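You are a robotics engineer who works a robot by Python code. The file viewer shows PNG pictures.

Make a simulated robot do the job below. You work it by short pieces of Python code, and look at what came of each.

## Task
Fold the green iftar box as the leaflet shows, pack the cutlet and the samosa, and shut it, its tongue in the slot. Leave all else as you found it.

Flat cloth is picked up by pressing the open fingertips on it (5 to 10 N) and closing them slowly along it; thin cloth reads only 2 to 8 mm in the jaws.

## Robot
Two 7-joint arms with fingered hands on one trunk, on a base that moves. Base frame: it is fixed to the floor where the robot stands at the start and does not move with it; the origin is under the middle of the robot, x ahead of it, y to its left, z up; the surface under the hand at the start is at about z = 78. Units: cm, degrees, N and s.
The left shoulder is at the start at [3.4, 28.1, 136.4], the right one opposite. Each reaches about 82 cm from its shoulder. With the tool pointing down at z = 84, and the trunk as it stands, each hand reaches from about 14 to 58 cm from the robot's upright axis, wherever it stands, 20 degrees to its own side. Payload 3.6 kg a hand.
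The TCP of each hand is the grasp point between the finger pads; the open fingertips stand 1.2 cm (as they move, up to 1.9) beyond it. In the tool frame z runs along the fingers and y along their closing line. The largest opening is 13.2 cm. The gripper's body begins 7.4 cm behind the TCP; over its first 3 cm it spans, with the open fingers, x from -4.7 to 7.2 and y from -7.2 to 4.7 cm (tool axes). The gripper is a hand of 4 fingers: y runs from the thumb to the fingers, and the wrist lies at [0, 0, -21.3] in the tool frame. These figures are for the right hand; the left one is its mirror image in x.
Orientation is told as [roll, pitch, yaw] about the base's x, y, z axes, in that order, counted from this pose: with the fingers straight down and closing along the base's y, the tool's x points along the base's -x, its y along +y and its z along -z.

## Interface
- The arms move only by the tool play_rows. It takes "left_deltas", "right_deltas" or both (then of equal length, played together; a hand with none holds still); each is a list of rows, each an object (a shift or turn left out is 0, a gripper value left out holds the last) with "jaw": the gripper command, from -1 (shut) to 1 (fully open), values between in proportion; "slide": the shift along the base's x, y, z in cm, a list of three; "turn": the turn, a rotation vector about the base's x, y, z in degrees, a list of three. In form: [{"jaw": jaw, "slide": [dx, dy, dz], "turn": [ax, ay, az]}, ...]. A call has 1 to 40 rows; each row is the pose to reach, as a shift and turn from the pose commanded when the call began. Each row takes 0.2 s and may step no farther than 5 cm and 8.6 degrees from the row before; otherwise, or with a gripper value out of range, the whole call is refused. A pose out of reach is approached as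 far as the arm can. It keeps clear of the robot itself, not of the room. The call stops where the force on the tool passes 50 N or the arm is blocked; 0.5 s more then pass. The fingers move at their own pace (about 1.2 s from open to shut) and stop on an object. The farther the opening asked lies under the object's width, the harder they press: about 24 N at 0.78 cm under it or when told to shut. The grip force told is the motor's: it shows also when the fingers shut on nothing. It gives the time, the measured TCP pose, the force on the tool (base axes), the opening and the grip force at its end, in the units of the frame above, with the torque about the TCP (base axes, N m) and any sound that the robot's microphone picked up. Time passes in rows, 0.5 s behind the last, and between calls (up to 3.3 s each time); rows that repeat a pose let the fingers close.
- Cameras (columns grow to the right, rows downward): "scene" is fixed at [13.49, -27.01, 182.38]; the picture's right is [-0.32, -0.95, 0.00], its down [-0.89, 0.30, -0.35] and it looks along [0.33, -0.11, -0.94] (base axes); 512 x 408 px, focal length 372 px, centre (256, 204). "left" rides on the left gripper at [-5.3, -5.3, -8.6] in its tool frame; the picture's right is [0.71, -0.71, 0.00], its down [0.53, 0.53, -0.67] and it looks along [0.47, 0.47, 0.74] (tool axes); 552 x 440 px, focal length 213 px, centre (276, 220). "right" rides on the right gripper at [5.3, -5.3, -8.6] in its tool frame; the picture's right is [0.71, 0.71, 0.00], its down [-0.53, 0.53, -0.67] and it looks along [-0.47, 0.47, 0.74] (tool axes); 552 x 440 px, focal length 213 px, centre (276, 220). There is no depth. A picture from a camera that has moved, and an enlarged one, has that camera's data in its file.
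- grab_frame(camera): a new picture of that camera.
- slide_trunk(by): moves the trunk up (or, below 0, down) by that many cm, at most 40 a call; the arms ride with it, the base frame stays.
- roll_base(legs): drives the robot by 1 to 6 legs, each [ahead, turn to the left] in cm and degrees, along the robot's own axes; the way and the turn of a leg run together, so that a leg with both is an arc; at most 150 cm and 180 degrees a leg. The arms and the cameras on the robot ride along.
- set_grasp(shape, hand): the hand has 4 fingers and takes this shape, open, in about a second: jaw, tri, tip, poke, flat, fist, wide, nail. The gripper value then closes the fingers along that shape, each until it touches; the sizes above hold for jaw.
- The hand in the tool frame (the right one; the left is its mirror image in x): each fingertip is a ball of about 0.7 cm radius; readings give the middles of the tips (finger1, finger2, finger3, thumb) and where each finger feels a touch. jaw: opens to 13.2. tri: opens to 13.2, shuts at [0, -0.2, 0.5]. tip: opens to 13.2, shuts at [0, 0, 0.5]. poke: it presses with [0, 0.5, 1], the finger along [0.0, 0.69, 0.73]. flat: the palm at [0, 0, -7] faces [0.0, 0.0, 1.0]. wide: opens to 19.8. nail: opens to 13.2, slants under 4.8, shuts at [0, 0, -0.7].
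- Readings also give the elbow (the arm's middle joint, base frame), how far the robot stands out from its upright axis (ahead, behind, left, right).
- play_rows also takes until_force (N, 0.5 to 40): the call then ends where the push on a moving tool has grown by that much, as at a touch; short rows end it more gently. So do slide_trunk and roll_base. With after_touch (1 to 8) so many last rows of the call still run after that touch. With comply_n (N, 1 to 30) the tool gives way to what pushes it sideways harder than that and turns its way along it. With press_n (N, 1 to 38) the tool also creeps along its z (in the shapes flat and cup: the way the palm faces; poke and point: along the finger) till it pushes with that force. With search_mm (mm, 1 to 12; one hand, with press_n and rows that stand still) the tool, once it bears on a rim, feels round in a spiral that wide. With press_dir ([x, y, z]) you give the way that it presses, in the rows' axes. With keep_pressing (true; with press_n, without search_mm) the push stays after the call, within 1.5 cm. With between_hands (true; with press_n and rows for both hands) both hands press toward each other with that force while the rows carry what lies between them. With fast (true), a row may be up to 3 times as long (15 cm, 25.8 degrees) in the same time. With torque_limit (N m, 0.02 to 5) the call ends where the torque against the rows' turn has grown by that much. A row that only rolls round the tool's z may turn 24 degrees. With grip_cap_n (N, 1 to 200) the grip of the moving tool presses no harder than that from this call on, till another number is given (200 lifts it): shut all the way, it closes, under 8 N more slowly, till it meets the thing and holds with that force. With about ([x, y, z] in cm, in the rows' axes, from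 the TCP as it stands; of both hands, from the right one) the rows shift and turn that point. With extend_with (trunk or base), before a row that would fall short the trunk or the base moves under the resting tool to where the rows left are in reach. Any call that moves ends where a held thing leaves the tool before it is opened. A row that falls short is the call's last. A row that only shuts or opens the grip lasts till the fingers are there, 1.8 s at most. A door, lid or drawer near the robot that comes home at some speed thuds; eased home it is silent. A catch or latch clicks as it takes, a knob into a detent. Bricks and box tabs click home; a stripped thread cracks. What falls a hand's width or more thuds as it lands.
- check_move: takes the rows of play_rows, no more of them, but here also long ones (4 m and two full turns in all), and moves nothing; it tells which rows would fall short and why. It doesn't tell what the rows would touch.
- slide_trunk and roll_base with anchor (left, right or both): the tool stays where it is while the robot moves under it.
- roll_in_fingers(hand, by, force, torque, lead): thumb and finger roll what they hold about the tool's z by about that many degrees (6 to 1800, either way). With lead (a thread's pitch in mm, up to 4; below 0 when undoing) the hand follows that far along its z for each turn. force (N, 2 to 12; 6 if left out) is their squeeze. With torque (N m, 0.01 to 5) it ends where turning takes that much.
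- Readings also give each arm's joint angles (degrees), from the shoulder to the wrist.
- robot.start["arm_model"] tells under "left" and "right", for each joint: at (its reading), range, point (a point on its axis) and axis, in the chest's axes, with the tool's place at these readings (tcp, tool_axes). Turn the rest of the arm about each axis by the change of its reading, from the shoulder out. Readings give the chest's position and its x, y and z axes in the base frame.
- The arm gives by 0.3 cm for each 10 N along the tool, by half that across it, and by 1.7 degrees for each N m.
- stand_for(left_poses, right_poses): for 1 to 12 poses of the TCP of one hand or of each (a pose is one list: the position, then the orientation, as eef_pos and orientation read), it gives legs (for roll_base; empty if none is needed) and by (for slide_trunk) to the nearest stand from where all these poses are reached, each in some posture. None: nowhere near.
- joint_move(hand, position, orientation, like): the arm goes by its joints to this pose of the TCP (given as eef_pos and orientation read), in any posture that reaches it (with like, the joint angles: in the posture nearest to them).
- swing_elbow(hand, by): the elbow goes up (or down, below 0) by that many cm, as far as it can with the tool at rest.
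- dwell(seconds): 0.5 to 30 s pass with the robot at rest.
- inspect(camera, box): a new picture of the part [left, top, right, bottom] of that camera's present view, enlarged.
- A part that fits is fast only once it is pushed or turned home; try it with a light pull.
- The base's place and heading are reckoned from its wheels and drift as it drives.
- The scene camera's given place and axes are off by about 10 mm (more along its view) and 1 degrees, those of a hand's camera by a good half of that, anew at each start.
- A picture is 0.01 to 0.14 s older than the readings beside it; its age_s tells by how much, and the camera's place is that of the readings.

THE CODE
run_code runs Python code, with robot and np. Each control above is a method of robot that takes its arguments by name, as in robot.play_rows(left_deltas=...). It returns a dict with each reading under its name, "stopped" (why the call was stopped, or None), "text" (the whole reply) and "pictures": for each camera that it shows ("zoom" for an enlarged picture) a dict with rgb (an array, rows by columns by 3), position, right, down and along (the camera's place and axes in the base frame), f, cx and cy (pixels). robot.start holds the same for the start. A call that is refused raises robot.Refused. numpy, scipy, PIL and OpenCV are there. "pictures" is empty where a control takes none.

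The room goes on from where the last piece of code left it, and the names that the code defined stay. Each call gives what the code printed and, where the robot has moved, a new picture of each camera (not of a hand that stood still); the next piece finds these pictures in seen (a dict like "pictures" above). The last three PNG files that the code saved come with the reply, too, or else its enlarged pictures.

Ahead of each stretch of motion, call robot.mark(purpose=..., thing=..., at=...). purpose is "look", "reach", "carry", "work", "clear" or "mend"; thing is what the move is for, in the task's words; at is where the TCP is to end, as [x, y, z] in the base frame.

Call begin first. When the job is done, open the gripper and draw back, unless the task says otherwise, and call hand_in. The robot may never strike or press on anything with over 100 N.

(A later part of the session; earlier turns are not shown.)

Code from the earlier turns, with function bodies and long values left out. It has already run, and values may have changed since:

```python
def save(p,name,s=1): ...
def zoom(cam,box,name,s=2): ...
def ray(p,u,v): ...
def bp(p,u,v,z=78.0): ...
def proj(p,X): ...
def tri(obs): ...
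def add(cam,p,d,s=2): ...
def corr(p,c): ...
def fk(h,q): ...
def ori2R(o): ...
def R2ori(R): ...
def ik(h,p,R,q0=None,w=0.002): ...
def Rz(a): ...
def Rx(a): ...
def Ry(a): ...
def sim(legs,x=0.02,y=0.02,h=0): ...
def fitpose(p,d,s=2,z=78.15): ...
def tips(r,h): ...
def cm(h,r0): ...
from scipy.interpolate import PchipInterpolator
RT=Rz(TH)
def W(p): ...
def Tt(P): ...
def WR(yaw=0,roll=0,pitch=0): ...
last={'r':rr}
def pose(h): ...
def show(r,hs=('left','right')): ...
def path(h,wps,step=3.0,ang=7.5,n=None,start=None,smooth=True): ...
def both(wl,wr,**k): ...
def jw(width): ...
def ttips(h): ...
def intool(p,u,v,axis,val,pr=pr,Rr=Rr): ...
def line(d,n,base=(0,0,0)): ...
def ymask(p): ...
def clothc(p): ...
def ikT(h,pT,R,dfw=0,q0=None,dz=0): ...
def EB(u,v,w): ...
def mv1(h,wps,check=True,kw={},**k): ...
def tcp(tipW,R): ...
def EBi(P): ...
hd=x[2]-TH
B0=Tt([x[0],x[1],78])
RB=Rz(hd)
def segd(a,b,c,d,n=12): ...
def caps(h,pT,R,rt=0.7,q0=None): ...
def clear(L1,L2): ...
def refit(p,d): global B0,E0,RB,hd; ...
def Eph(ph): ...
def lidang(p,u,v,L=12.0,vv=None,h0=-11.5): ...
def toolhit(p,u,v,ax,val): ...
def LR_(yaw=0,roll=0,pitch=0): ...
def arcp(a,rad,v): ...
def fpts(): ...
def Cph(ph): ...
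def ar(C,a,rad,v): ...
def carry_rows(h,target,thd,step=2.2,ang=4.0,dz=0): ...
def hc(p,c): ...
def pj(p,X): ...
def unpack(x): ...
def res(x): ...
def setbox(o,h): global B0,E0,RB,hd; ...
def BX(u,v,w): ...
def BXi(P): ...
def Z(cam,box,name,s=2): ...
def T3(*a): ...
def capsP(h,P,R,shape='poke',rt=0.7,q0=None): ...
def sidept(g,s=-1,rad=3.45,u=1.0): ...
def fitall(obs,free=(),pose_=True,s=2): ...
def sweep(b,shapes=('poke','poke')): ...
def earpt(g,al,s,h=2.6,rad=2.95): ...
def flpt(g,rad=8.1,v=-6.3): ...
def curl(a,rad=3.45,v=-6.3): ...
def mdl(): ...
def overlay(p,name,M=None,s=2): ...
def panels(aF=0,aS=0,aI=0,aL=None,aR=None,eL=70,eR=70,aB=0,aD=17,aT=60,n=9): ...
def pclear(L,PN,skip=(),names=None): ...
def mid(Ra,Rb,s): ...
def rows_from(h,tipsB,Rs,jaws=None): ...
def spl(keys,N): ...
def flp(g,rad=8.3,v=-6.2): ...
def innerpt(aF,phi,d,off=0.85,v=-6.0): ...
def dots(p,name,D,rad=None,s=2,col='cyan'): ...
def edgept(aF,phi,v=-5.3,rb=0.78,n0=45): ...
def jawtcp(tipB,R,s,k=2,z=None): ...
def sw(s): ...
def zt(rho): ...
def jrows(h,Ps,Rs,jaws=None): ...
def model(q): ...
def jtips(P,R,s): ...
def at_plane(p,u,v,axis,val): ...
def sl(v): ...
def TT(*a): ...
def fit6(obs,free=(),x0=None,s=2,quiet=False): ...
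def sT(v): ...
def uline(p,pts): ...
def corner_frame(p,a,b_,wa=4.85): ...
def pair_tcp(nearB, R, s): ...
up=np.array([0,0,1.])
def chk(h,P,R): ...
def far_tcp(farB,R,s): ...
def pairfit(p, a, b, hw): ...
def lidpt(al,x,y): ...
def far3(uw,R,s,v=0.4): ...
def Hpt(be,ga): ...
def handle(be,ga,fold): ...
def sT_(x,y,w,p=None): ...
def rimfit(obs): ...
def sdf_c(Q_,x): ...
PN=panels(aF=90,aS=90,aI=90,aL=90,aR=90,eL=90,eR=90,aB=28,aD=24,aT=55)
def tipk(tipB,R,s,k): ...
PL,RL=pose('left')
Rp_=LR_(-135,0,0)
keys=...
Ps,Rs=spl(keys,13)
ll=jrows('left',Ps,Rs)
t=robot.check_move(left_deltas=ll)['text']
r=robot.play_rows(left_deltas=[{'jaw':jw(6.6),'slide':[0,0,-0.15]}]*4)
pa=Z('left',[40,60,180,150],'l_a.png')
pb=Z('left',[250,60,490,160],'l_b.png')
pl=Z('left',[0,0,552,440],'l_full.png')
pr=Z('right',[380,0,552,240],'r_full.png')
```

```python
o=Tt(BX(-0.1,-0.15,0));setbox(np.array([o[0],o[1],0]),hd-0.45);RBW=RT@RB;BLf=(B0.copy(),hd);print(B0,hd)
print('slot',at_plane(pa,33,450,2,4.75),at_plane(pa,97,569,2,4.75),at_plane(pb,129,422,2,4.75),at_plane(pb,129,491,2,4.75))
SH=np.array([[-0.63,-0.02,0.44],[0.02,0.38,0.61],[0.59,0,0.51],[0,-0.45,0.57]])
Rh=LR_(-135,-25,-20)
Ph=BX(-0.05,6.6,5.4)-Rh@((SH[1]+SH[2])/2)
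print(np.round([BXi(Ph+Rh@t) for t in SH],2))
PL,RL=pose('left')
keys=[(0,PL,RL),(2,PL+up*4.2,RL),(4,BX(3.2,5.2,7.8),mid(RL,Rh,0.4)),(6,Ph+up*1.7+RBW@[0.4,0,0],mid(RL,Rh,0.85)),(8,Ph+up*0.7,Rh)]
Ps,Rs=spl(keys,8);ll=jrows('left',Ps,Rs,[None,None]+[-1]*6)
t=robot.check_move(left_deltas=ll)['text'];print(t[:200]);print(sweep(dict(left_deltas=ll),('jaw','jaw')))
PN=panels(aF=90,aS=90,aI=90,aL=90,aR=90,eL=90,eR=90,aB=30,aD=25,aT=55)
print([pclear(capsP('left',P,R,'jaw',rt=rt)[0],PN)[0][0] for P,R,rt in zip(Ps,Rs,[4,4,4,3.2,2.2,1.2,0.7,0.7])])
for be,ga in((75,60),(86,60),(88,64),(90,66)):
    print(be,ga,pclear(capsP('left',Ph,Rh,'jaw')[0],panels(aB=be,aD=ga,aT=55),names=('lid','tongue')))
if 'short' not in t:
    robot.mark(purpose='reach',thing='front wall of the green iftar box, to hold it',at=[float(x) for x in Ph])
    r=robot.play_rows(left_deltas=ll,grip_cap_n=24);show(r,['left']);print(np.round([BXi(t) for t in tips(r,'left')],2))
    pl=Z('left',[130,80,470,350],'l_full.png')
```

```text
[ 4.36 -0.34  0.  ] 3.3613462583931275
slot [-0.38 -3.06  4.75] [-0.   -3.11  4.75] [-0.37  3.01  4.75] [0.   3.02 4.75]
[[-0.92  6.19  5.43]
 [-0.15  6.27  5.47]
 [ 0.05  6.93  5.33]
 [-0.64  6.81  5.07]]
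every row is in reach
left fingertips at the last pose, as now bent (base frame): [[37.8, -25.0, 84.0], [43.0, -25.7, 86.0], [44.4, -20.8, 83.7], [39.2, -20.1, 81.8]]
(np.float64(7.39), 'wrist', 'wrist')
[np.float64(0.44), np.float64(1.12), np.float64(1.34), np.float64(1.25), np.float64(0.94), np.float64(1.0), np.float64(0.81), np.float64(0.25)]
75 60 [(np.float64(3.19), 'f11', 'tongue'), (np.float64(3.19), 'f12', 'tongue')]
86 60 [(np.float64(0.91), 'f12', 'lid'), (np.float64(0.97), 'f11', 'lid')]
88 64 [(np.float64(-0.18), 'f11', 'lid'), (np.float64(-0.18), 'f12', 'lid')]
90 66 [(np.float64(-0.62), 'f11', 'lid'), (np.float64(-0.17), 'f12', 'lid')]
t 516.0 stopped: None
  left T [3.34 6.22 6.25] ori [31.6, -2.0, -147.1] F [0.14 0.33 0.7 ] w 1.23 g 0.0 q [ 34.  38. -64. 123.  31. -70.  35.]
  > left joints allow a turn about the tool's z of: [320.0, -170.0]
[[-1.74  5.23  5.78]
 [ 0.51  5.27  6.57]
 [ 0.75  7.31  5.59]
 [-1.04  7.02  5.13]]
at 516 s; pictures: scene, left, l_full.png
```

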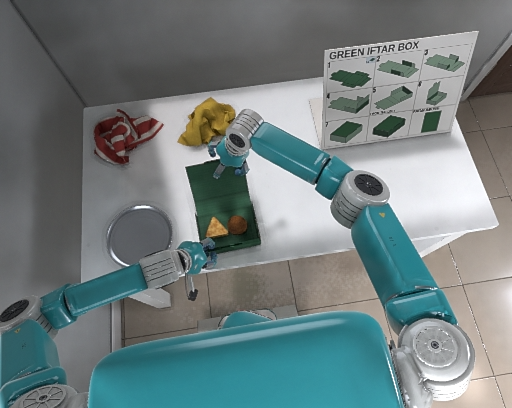

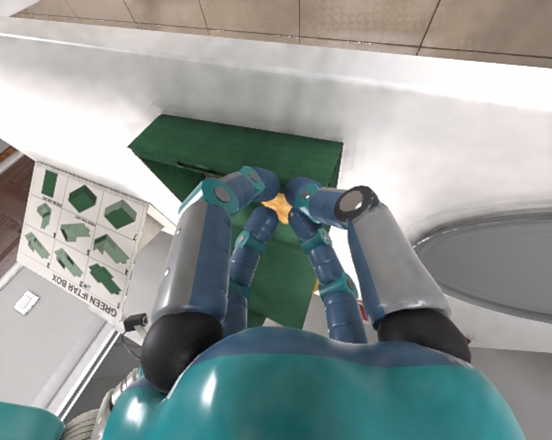

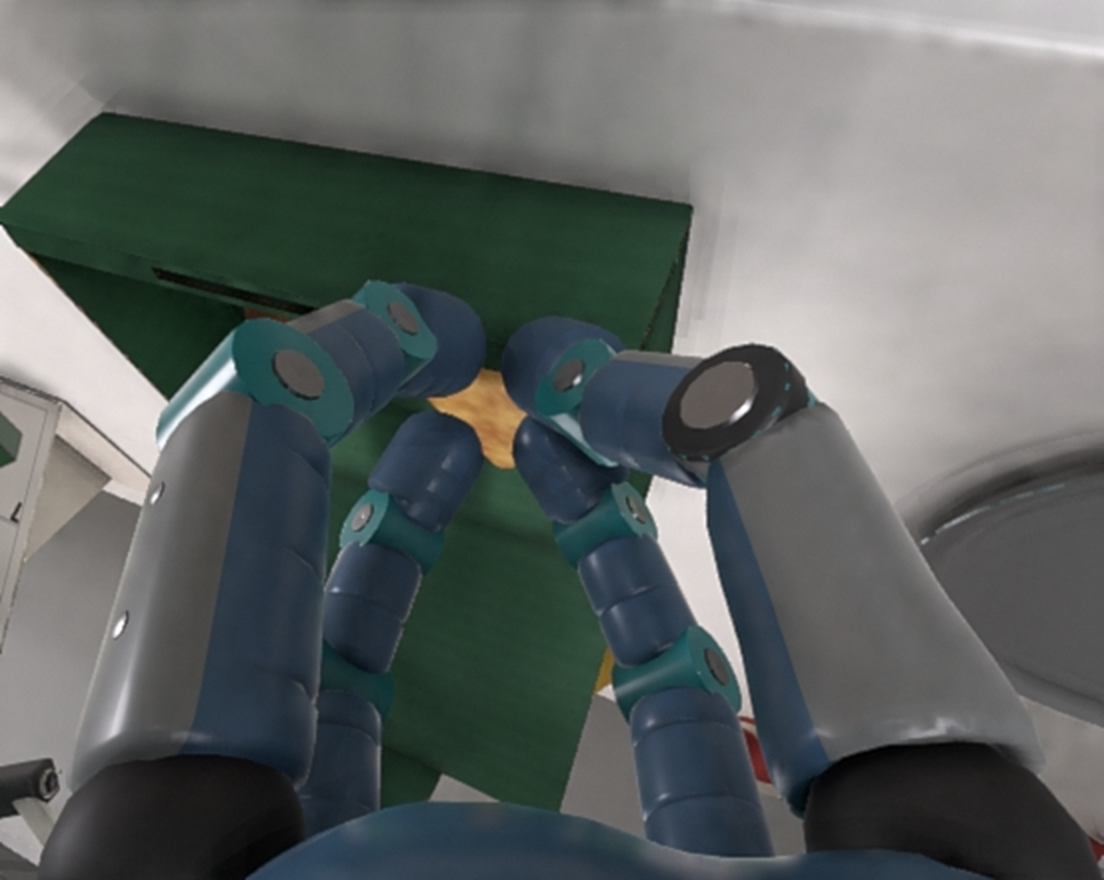

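```python
r=robot.dwell(seconds=0.5);show(r,['left']);print(np.round([BXi(t) for t in tips(r,'left')],2))
pl=Z('left',[100,80,440,350],'l_full.png')
```

```text
t 516.7 stopped: None
  left T [3.35 6.22 6.26] ori [31.5, -2.0, -147.1] F [-0.29  0.46 -0.1 ] w 0.0 g 5.8 q [ 34.  38. -64. 123.  31. -70.  35.]
  > left_mean force: [0.04, -0.1, -0.08]
  > right_mean force: [0.29, 0.08, -0.08]
[[-1.07  5.72  5.67]
 [ 0.09  5.83  6.12]
 [ 0.2   6.83  5.49]
 [-0.78  6.72  5.39]]
at 517 s; pictures: scene, left, l_full.png
```

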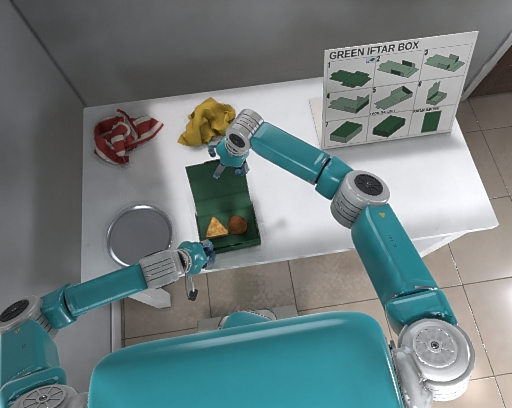

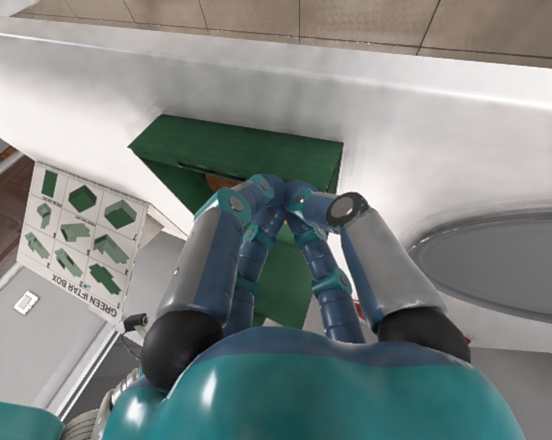

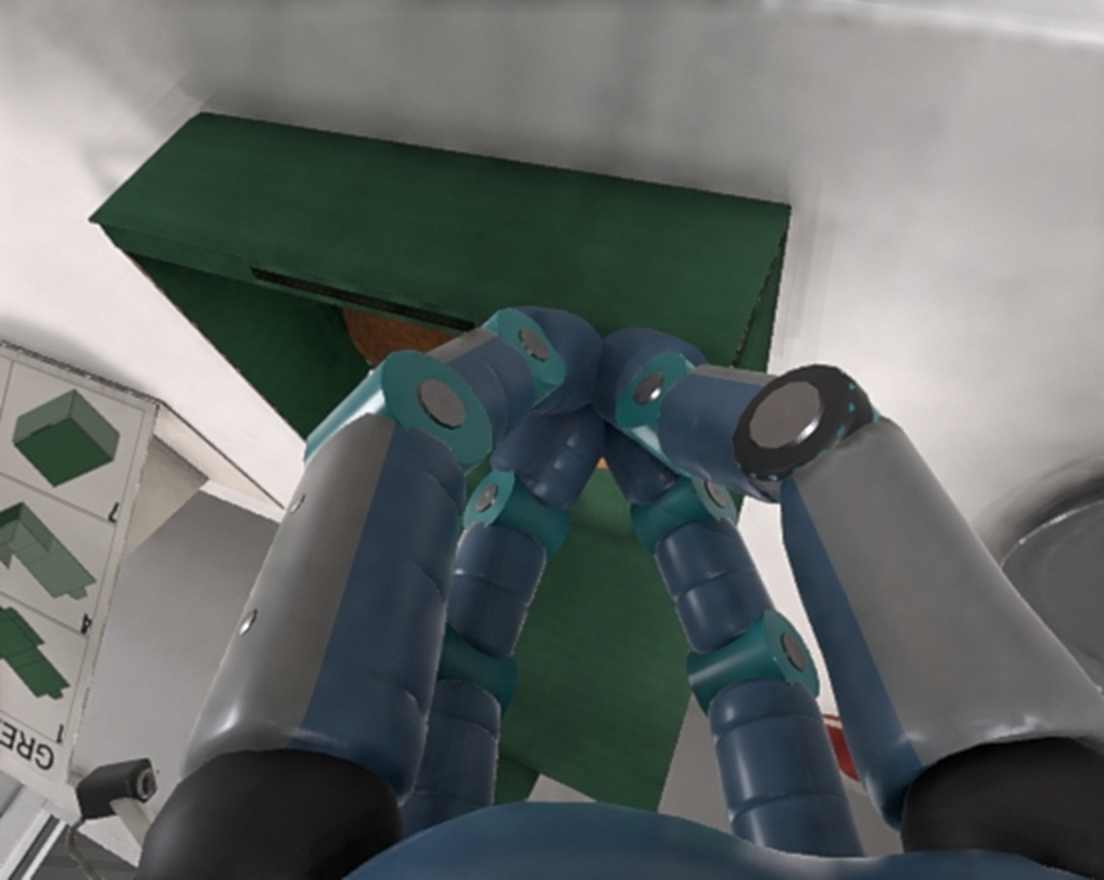

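```python
robot.mark(purpose='work',thing='green iftar box held down',at=[float(x) for x in pose('left')[0]-up*0.2])
r=robot.play_rows(left_deltas=[{'slide':sl([0.05,0,-0.15])},{'slide':sl([0.08,0,-0.3])}]+[{'slide':sl([0.08,0,-0.3])}]*2,press_n=11,press_dir=[0,0,-1],keep_pressing=True)
show(r,['left']);print(np.round([BXi(t) for t in tips(r,'left')],2))
fitall([(pr,{'backR':(826,118),'sideR_back':(942,238),'backL':(445,742),'sideL_back':(453,855)})])
BRf=(B0.copy(),hd)
print('crease',at_plane(pr,572,152,1,-8.25),at_plane(pr,314,773,1,8.25))
pr2=Z('right',[200,100,330,300],'r_b.png')
print(np.round([BXi(t) for t in tips(r,'right')],2))
```

```text
t 517.6 stopped: None
  left T [3.57 6.19 5.99] ori [32.3, -1.9, -147.2] F [ 1.48  3.02 11.7 ] w 0.0 g 24.2 q [ 34.  38. -64. 123.  30. -69.  35.]
  > left_mean force: [1.62, 3.4, 14.77]
  > right_mean force: [0.25, -0.33, -0.35]
  > left joints allow a turn about the tool's z of: [320.0, -170.0]
[[-0.66  6.04  5.59]
 [ 0.04  6.09  5.92]
 [ 0.25  6.77  5.45]
 [-0.44  6.56  5.34]]
origin [4.37 0.25] heading 3.41 {} maxerr 0.27
crease [15.81 -8.25  2.04] [15.86  8.25  2.28]
[[18.81 -6.17  9.93]
 [18.51 -0.68 11.43]
 [24.06 -0.58 12.31]
 [24.48 -6.1  10.87]]
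at 518 s; pictures: scene, left, r_b.png
```

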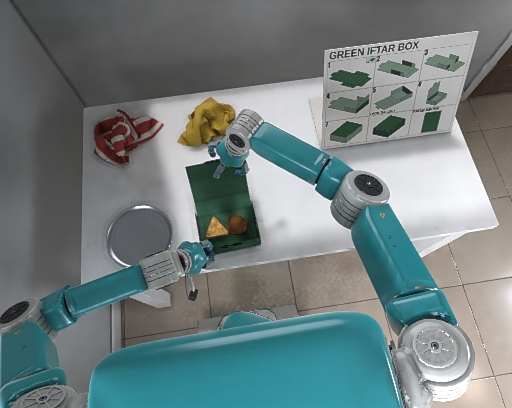

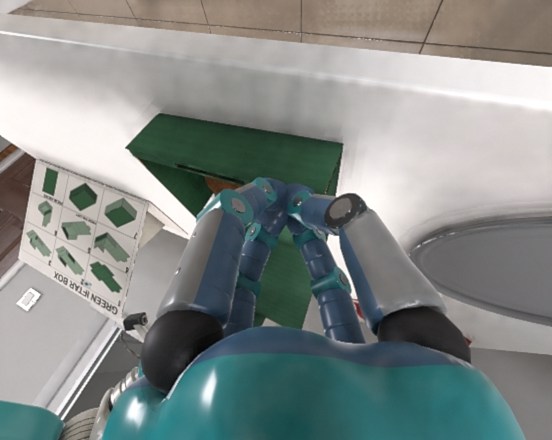

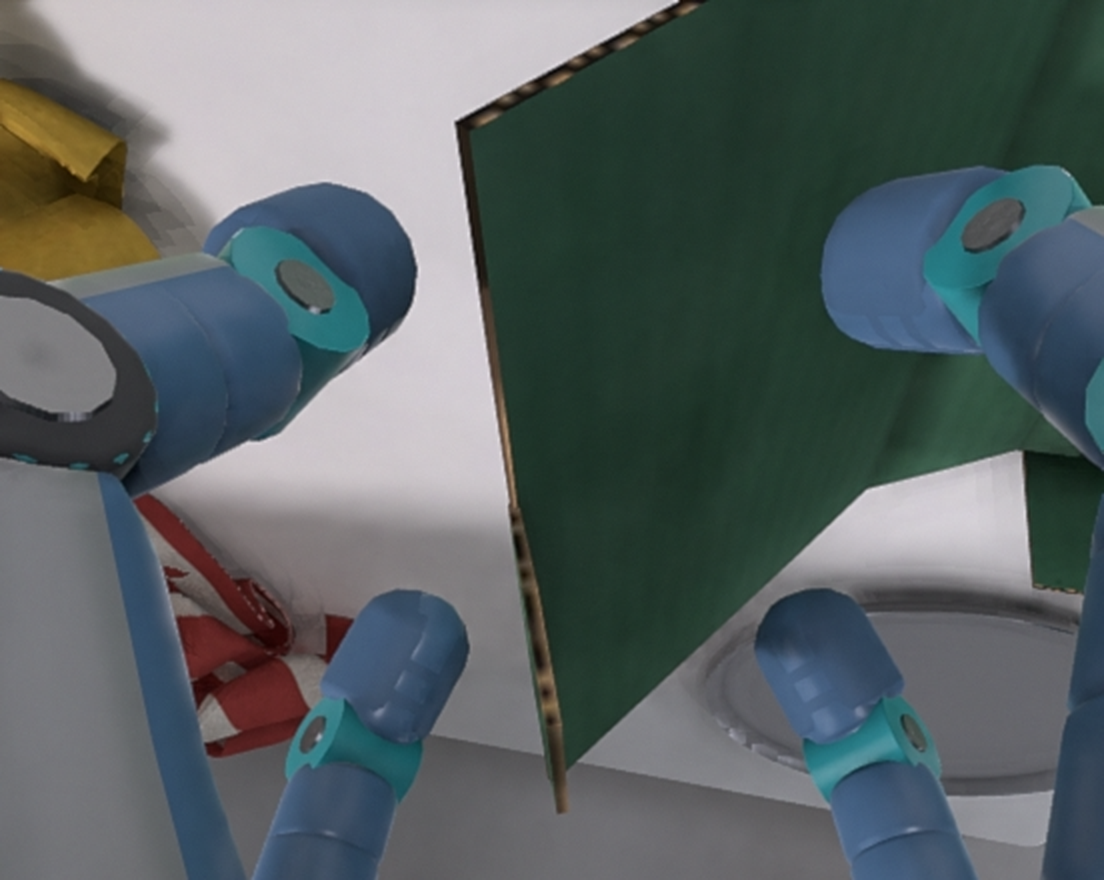

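```python
print('H',at_plane(pr2,462,124,1,-8.25))
def chain(be,ga,rr_,off=0.78):
    b_,a_=np.radians(be),np.radians(be+ga)
    return np.array([11.5+4.7*np.cos(b_)+rr_*np.cos(a_)+off*np.sin(a_),0.08+4.7*np.sin(b_)+rr_*np.sin(a_)-off*np.cos(a_)])
P0,R0r=pose('right');t0=BXi(tips(last['r'],'right')[3])
K=[(0,t0[0],t0[2],t0[1],15,-10),(2,22.9,11.3,-6.0,14.5,-10),(4,*chain(40,31,10.4),-5.9,13,-10),(7,*chain(54,40,10.1),-5.8,8,-6),(10,*chain(70,51,9.8),-5.7,3,0),(13,*chain(83,62,9.7),-5.7,1,3)]
K=np.array(K);X=PchipInterpolator(K[:,0],K[:,1:])(np.arange(1,14))
Rs=[LR_(45,x[3],x[4]) for x in X];Ps=[tipk((x[0],x[2],x[1]),R,5.7,3) for x,R in zip(X,Rs)]
print(X.round(1).tolist());print(jtips(Ps[-1],Rs[-1],5.7))
rr=jrows('right',Ps,Rs)
t=robot.check_move(right_deltas=rr)['text'];print(t[:200])
print(min(clear(capsP('left',*pose('left'),'jaw')[0],capsP('right',P,R,'jaw',rt=4.0)[0]) for P,R in zip(Ps,Rs)))
if 'short' not in t:
    robot.mark(purpose='work',thing='lid of the green iftar box, drawn over',at=[float(x) for x in Ps[-1]])
    r=robot.play_rows(right_deltas=rr);show(r);print(np.round([BXi(t) for t in tips(r,'right')],2))
    pr=Z('right',[0,0,552,440],'r_full.png');ps=Z('scene',[165,150,300,265],'s_a.png')
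```

```text
H [22.83 -8.25 11.42]
[[23.9, 11.0, -6.1, 14.8, -10.0], [22.9, 11.3, -6.0, 14.5, -10.0], [21.2, 11.9, -5.9, 13.9, -10.0], [19.2, 12.7, -5.9, 13.0, -10.0], [17.6, 13.3, -5.9, 11.6, -9.3], [16.0, 13.8, -5.8, 9.8, -7.7], [14.3, 14.0, -5.8, 8.0, -6.0], [12.5, 13.9, -5.8, 6.2, -4.0], [10.5, 13.6, -5.7, 4.3, -1.8], [8.7, 13.3, -5.7, 3.0, 0.0], [7.2, 12.8, -5.7, 2.1, 1.3], [5.8, 11.9, -5.7, 1.4, 2.3], [4.6, 10.9, -5.7, 1.0, 3.0]]
[[-1.1 -5.7 11.2]
 [-1.1 -0.  11.3]
 [ 4.6 -0.  11. ]
 [ 4.6 -5.7 10.9]]
every row is in reach
right fingertips at the last pose, as now bent (base frame): [[39.2, -34.2, 89.3], [39.9, -28.6, 89.4], [45.5, -29.3, 89.1], [44.8, -34.9, 89.0]]
(np.float64(3.56), 'f11', 'f10')
t 520.7 stopped: None
  left T [3.58 6.18 6.  ] ori [32.2, -2.1, -147.2] F [ 0.01  1.63 10.5 ] w 0.0 g 24.2 q [ 34.  38. -64. 123.  30. -69.  35.]
  right T [ 6.28 -2.39 11.71] ori [2.7, 1.4, 37.9] F [-0.33 -0.98  0.2 ] w 6.65 g 0.1 q [ 63.  19. -65.  94.  68. -96. -56.]
  > right_touch: [-, -, -, [0.37, -4.16, 1.21]]
  > right joints allow a turn about the tool's z of: [240.0, -120.0]
[[-1.14 -5.6  11.3 ]
 [-1.09  0.1  11.45]
 [ 4.51  0.1  11.08]
 [ 4.61 -5.62 10.97]]
at 521 s; pictures: scene, right, r_full.png, s_a.png
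```

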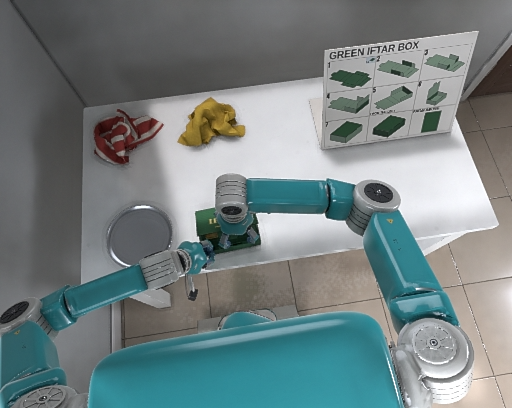

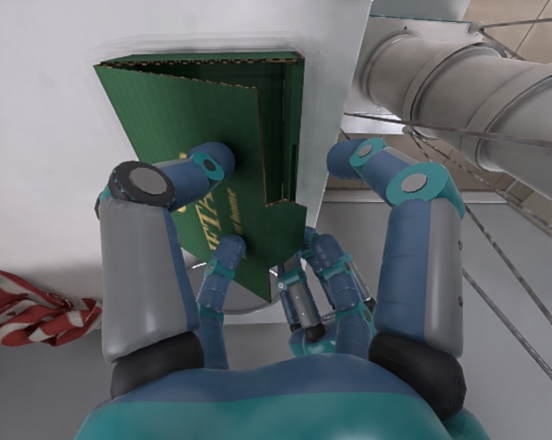

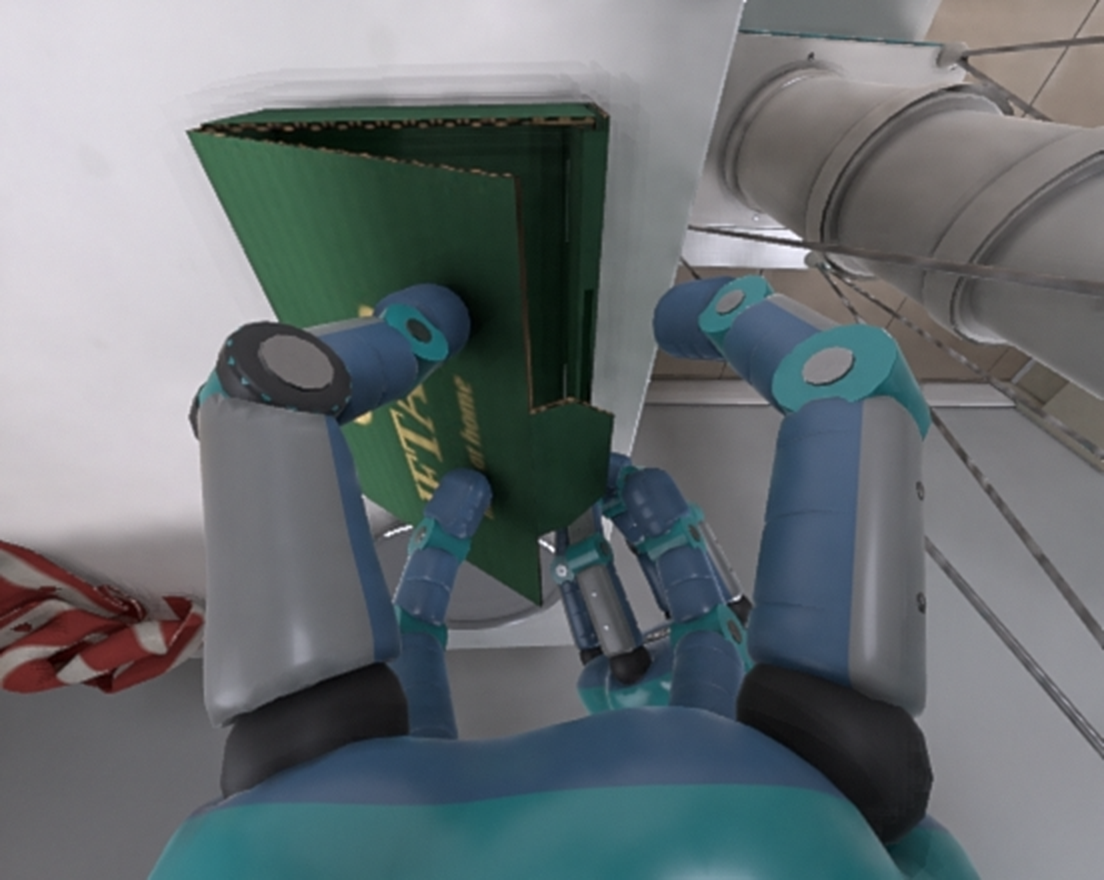

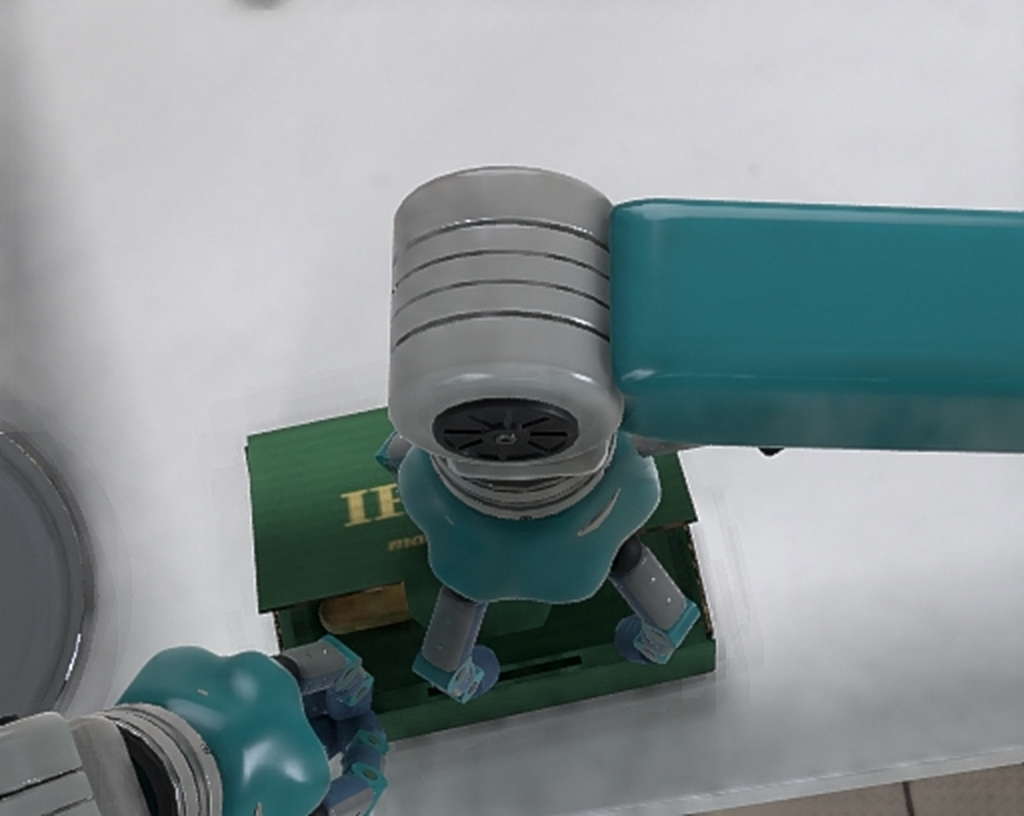

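```python
pa=Z('right',[85,35,165,100],'r_a.png');pb=Z('right',[240,35,320,100],'r_b.png');pc=Z('right',[235,135,335,275],'r_c.png')
```

```text
at 521 s; pictures: r_a.png, r_b.png, r_c.png
```

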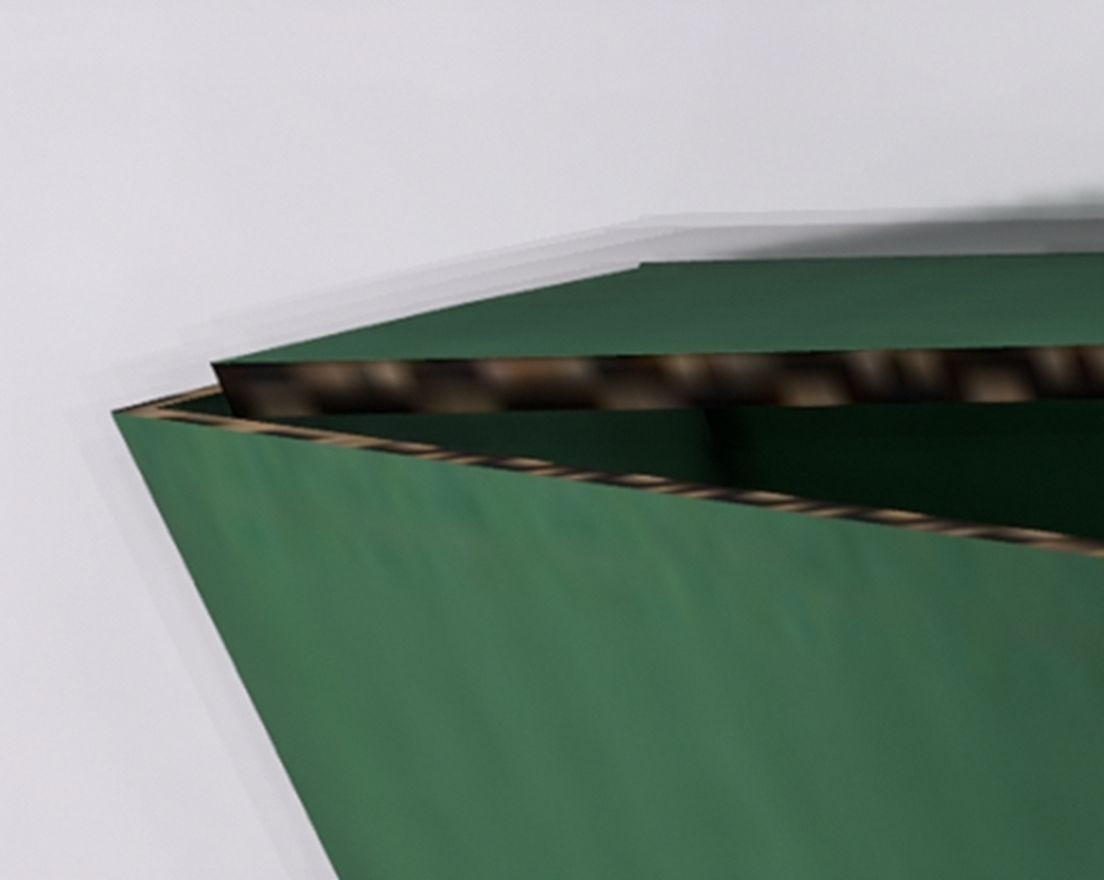

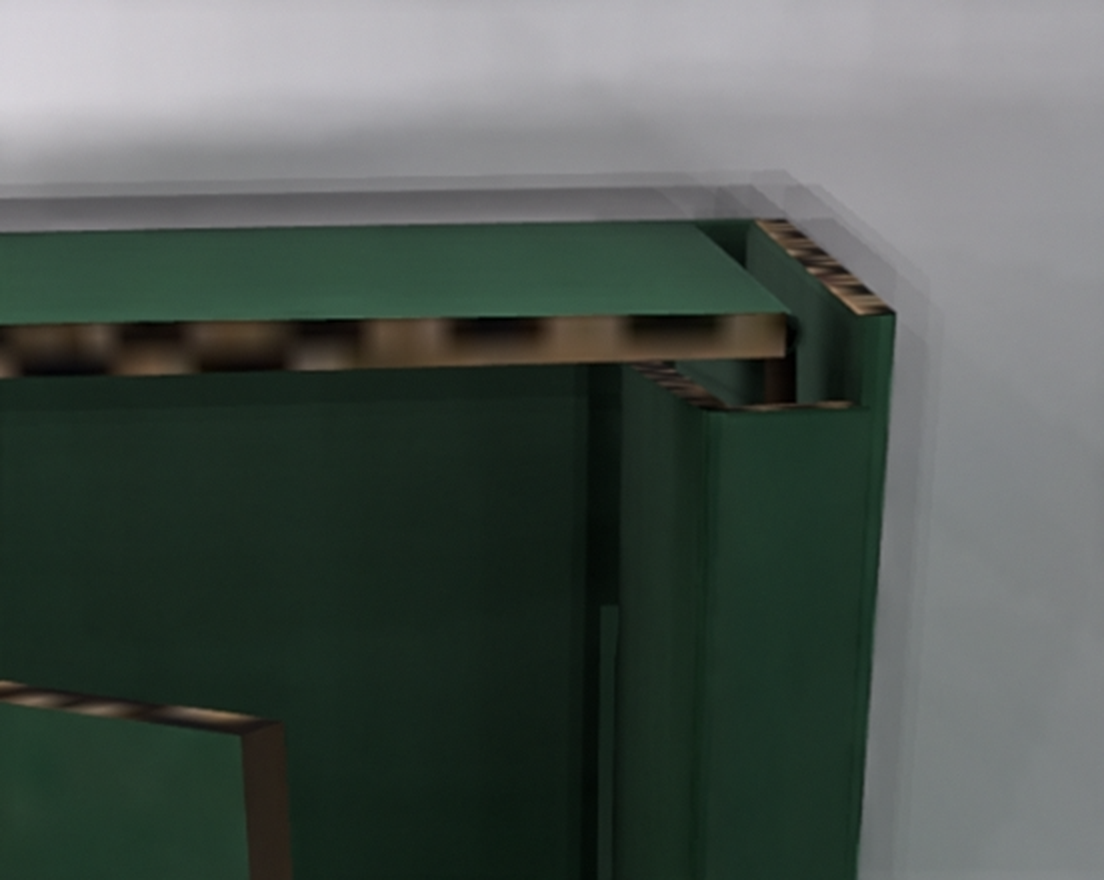

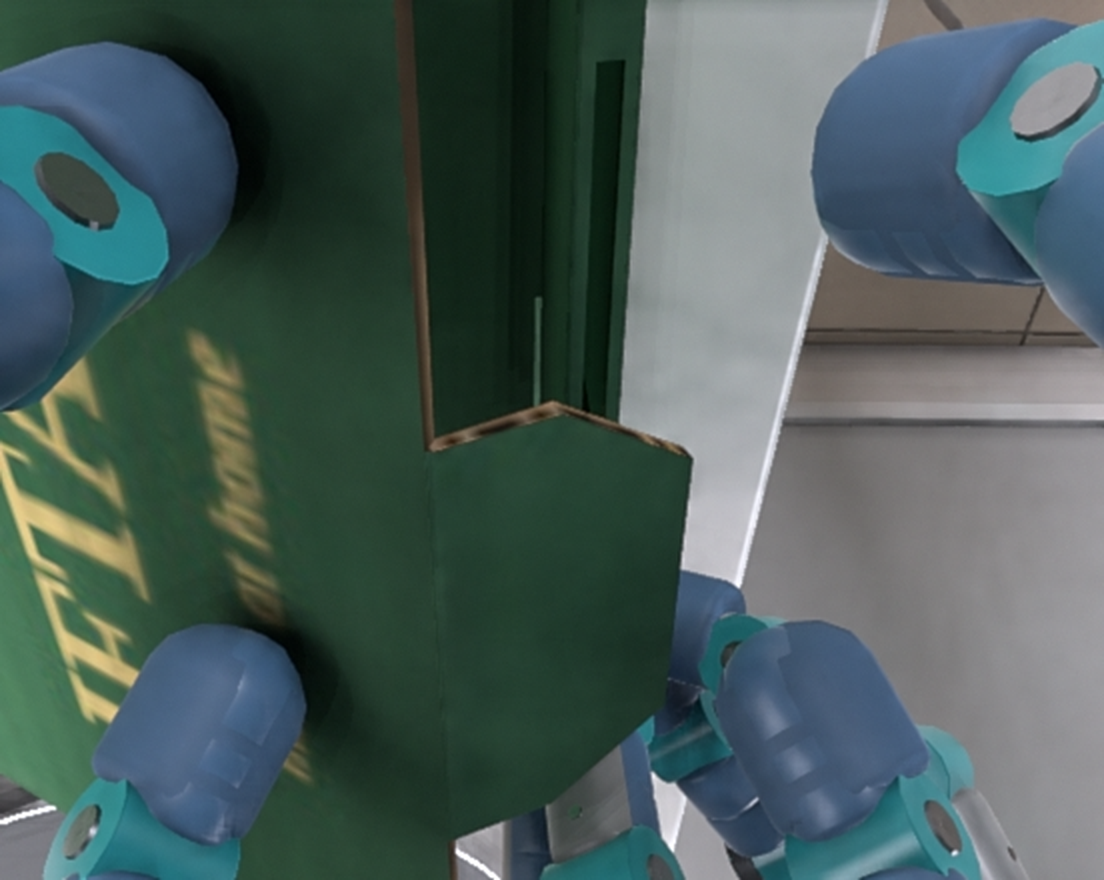

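```python
print('cam',BXi(pa['position']))
print('backR',at_plane(pa,640,264,2,0.1),'footR',at_plane(pb,785,220,2,0.05),'otopR',at_plane(pb,893,313,2,4.72),'side back',at_plane(pa,212,363,2,4.42),'side front',at_plane(pb,786,314,2,4.42))
print('hinge outer',at_plane(pa,113,411,2,4.85),'lid front R',at_plane(pb,243,736,1,-8.25),at_plane(pb,285,720,1,-8.25))
print('slot R',at_plane(pc,596,61,2,4.75),at_plane(pc,625,61,2,4.75),'strip',at_plane(pb,710,410,2,4.75),at_plane(pb,885,410,2,4.75))
print('tongue hinge',pairfit(pc,(431,451),(452,839),2.8),'tip',pairfit(pc,(692,458),(665,709),1.85),at_plane(pc,431,451,1,-2.8),at_plane(pc,692,458,1,-1.85))
print('lid L',at_plane(pr,541,604,1,8.25))
```

```text
cam [  2.11 -10.38  20.26]
backR [11.81 -8.54  0.1 ] footR [-0.41 -8.53  0.05] otopR [-0.31 -8.63  4.72] side back [11.69 -8.62  4.42] side front [ 0.11 -8.6   4.42]
hinge outer [11.93 -8.52  4.85] lid front R [ 2.44 -8.25 10.19] [ 2.31 -8.25 10.  ]
slot R [ 0.25 -3.4   4.75] [-0.1  -3.39  4.75] strip [ 0.47 -8.31  4.75] [-0.3  -8.29  4.75]
tongue hinge (array([ 2.33, -0.53, 11.84]), np.float64(0.01)) tip (array([-0.1 , -0.4 , 10.79]), np.float64(0.01)) [ 2.34 -2.8  11.2 ] [-0.19 -1.85 10.33]
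lid L [ 2.4   8.25 11.41]
at 521 s; pictures: none, as the robot has not moved
```

```python
o=Tt(BX(0.25,-0.33,0));BRf=(np.array([o[0],o[1],0]),hd)
def useR():
    global RBW; setbox(*BRf);RBW=RT@RB
def useL():
    global RBW; setbox(*BLf);RBW=RT@RB
useR();print(B0,hd,BLf)
print('tongue hinge',pairfit(pc,(431,451),(452,839),2.8),'tip',pairfit(pc,(692,458),(665,709),1.85),np.round([BXi(t) for t in tips(last['r'],'right')],2))
HG=np.array([11.6,4.8]);LLn=11.7
def lidp(phi,x,y,H=None):
    a=np.radians(phi);return (HG if H is None else H)+(LLn+x)*np.array([-np.cos(a),np.sin(a)])+y*np.array([np.sin(a),np.cos(a)])
P0,R0r=pose('right');t0=BXi(tips(last['r'],'right')[3])
f1=lidp(26,-2.5,0.76);R1=LR_(45,0,0);P1=tipk((f1[0],t0[1],f1[1]),R1,5.7,3);print(t0,f1,lidp(35.8,-2.4,0.76))
N=11
Pr,Rr_=spl([(0,P0,R0r),(3,P0,R0r),(9,P1,R1),(11,P1,R1)],N)
useL()
Rk=LR_(-135,-22,10);Pk=BX(11.6,6.4,5.6)-Rk@SH[3];print(np.round([BXi(Pk+Rk@t) for t in SH],2))
PL,RL=pose('left')
keys=[(0,PL,RL),(1,PL+RBW@[-0.1,0.3,1.0],RL),(3,BX(0.6,10.3,7.9),mid(RL,Rk,0.12)),(6,BX(7.2,10.9,8.6),mid(RL,Rk,0.55)),(9,Pk+RBW@[0.1,1.3,1.7],mid(RL,Rk,0.95)),(11,Pk+up*1.1,Rk)]
Pl,Rl=spl(keys,N)
b=dict(left_deltas=jrows('left',Pl,Rl),right_deltas=jrows('right',Pr,Rr_))
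t=robot.check_move(**b)['text'];print(t[:200])
print([clear(capsP('left',a,b_,'jaw')[0],capsP('right',c,d,'jaw',rt=4.0)[0])[0] for a,b_,c,d in zip(Pl,Rl,Pr,Rr_)])
print([pclear(capsP('left',a,b_,'jaw')[0],panels(aB=89,aD=91-ph,aT=59),names=('lid','tongue'))[0][0] for a,b_,ph in zip(Pl,Rl,[36,36,36,35,33,31,29,27,26,26,26])])
```

```text
[ 4.64 -0.06  0.  ] 3.4099207281752255 (array([ 4.36, -0.34,  0.  ]), np.float64(3.3613462583931275))
tongue hinge (array([ 2.08, -0.2 , 11.84]), np.float64(0.01)) tip (array([-0.35, -0.07, 10.79]), np.float64(0.01)) [[-1.39 -5.27 11.3 ]
 [-1.34  0.43 11.45]
 [ 4.26  0.43 11.08]
 [ 4.36 -5.29 10.97]]
[ 4.36 -5.29 10.97] [3.66 9.52] [ 4.5  10.86]
[[11.53  5.75  6.02]
 [12.22  5.85  5.67]
 [12.33  6.51  5.49]
 [11.6   6.4   5.6 ]]
every row is in reach
left fingertips at the last pose, as now bent (base frame): [[52.8, -24.9, 84.6], [53.6, -24.9, 84.5], [53.7, -24.3, 84.0], [53.0, -24.3, 84.3]]
right fingertips at the last pose
[np.float64(3.49), np.float64(5.2), np.float64(6.71), np.float64(6.66), np.float64(6.9), np.float64(6.9), np.float64(6.49), np.float64(6.14), np.float64(6.01), np.float64(5.62), np.float64(5.22)]
[np.float64(0.6), np.float64(0.23), np.float64(0.34), np.float64(0.61), np.float64(0.75), np.float64(1.11), np.float64(1.21), np.float64(1.38), np.float64(1.36), np.float64(1.16), np.float64(0.83)]
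at 521 s; pictures: scene
```

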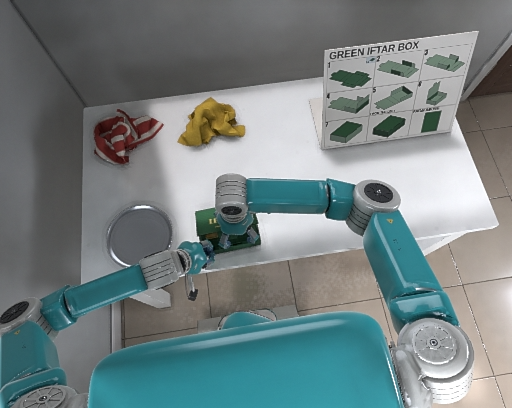

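```python
useR();f1=lidp(26,-2.3,0.76);P1=tipk((f1[0],t0[1],f1[1]),R1,5.7,3)
Pr,Rr_=spl([(0,P0,R0r),(3,P0,R0r),(9,P1,R1),(11,P1,R1)],N)
useL()
keys=[(0,PL,RL),(1,PL+RBW@[-0.4,0.6,1.2],RL),(3,BX(0.2,11.0,8.0),mid(RL,Rk,0.1)),(6,BX(7.2,11.6,8.8),mid(RL,Rk,0.55)),(9,Pk+RBW@[0.1,1.5,2.0],mid(RL,Rk,0.95)),(11,Pk+up*1.35,Rk)]
Pl,Rl=spl(keys,N)
b=dict(left_deltas=jrows('left',Pl,Rl),right_deltas=jrows('right',Pr,Rr_))
print([pclear(capsP('left',a,b_,'jaw')[0],panels(aB=89,aD=91-ph,aT=59),names=('lid','tongue'))[0][0] for a,b_,ph in zip(Pl,Rl,[36,36,36,35,33,31,29,27,26,26,26])])
t=robot.check_move(**b)['text'];print(t[:30])
if 'short' not in t:
    robot.mark(purpose='reach',thing='hinge of the lid, to hold the green iftar box',at=[float(x) for x in Pk])
    r=robot.play_rows(**b);show(r);print(np.round([BXi(t) for t in tips(r,'left')],2))
    pl=Z('left',[100,80,440,350],'l_full.png');pr=Z('right',[40,20,440,340],'r_full.png')
```

```text
[np.float64(0.89), np.float64(0.6), np.float64(1.13), np.float64(1.23), np.float64(1.46), np.float64(1.84), np.float64(1.74), np.float64(1.77), np.float64(1.59), np.float64(1.41), np.float64(1.02)]
every row is in reach
left fin
t 523.4 stopped: None
  left T [15.9   6.62  7.02] ori [8.2, -22.7, -141.8] F [ 0.04 -0.2  -0.2 ] w 0.0 g 23.9 q [ 56.  27. -57.  73.  82. -77.   6.]
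  right T [ 5.47 -2.54 10.19] ori [0.1, -0.1, 38.2] F [-0.01  0.61  0.  ] w 6.7 g 0.0 q [ 62.  19. -68.  98.  64. -95. -53.]
  > right_touch: [-, -, [-4.12, 0.39, 1.32], -]
  > left joints allow a turn about the tool's z of: [170.0, -170.0]
  > right joints allow a turn about the tool's z of: [240.0, -120.0]
[[11.49  5.77  6.78]
 [12.26  5.81  6.71]
 [12.21  6.52  6.23]
 [11.56  6.31  6.48]]
at 523 s; pictures: scene, right, left, l_full.png, r_full.png
```

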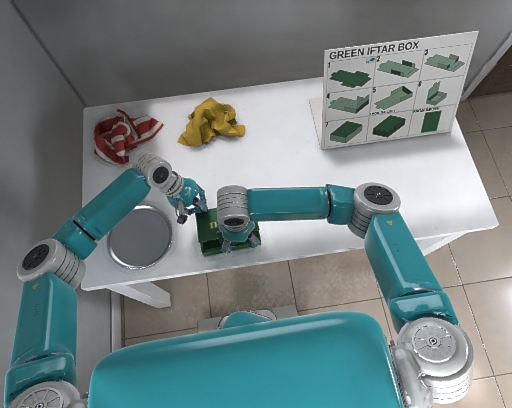

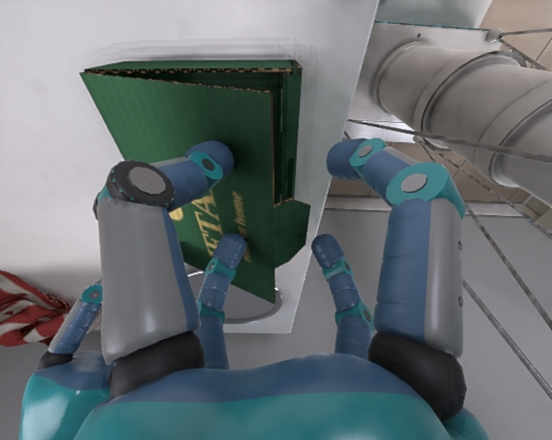

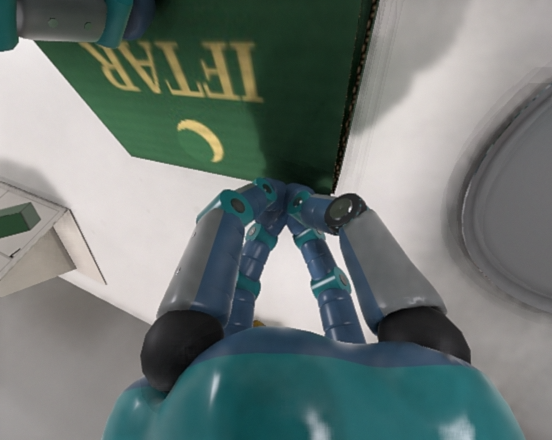

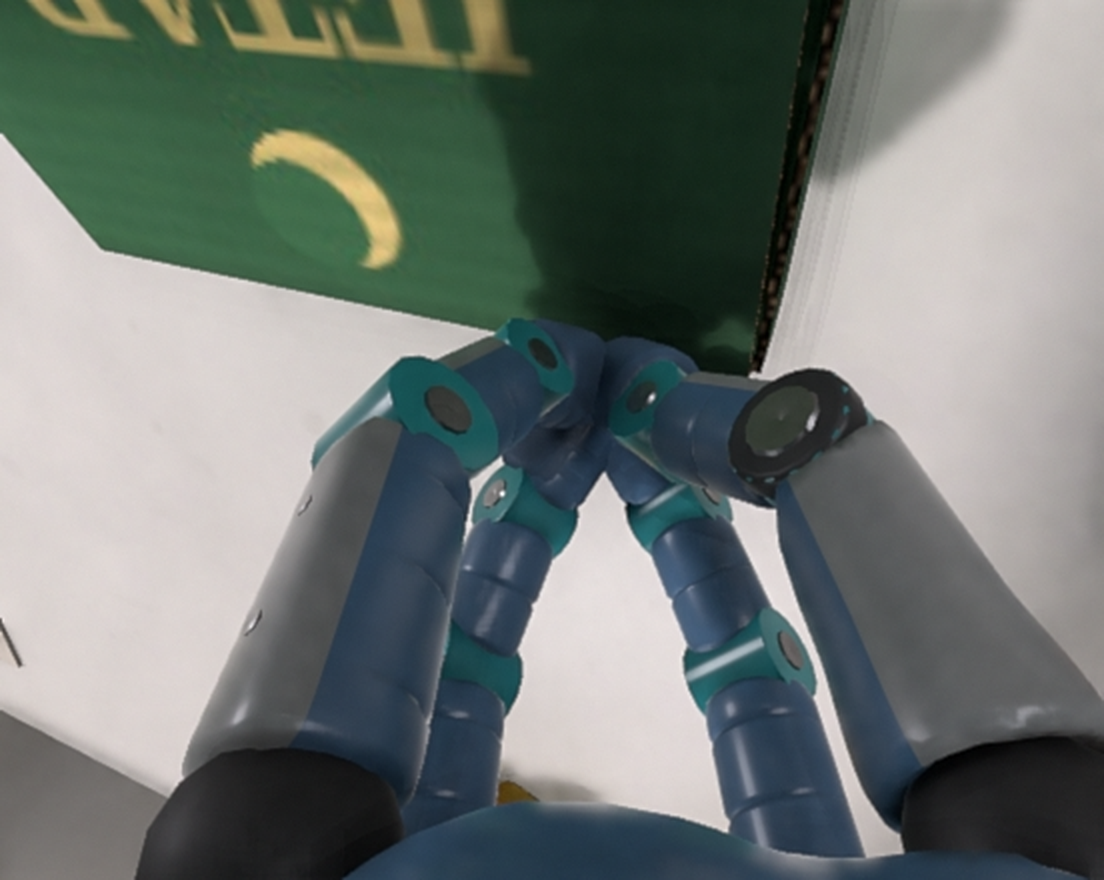

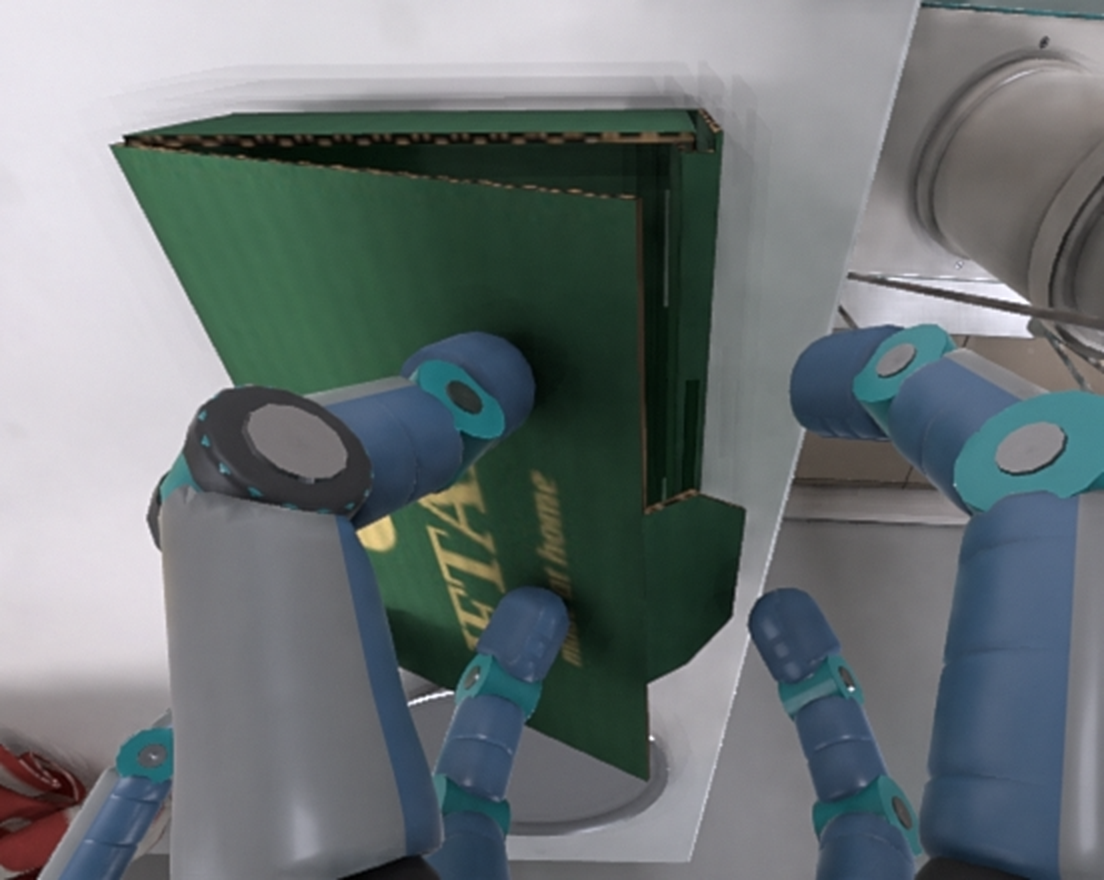

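```python
useL()
print(pairfit(pl,(103,249),(749,374),8.2),at_plane(pl,103,249,2,4.85),at_plane(pl,749,374,2,4.85),at_plane(pl,460,327,2,4.85),'side',at_plane(pl,763,371,2,4.42),BXi(pl['position']))
useR()
print('R: backR',at_plane(pr,232,113,2,0.1),'footR',at_plane(pr,706,109,2,0.05),'otopR',at_plane(pr,722,131,2,4.72),'side back',at_plane(pr,124,135,2,4.42),'hinge',at_plane(pr,110,145,2,4.85),'slot',at_plane(pr,686,380,2,4.75),at_plane(pr,699,380,2,4.75))
print(pairfit(pr,(645,514),(648,685),2.8),pairfit(pr,(745,510),(733,616),1.85),np.round([BXi(t) for t in tips(last['r'],'right')],2))
```

```text
(array([11.66,  0.01,  4.87]), np.float64(0.11)) [11.78 -8.29  4.85] [11.55  8.21  4.85] [11.84  2.04  4.85] side [11.62  8.42  4.42] [ 5.97  9.05 17.18]
R: backR [11.74 -8.37  0.1 ] footR [-0.47 -8.35  0.05] otopR [-0.48 -8.47  4.72] side back [11.59 -8.45  4.42] hinge [11.65 -8.35  4.85] slot [ 0.06 -3.23  4.75] [-0.27 -3.22  4.75]
(array([ 1.06, -0.4 , 10.16]), np.float64(0.0)) (array([-1.23,  0.12,  8.23]), np.float64(0.02)) [[-2.16 -5.4   9.67]
 [-2.16  0.3   9.75]
 [ 3.46  0.33  9.66]
 [ 3.59 -5.39  9.63]]
at 523 s; pictures: none, as the robot has not moved
```

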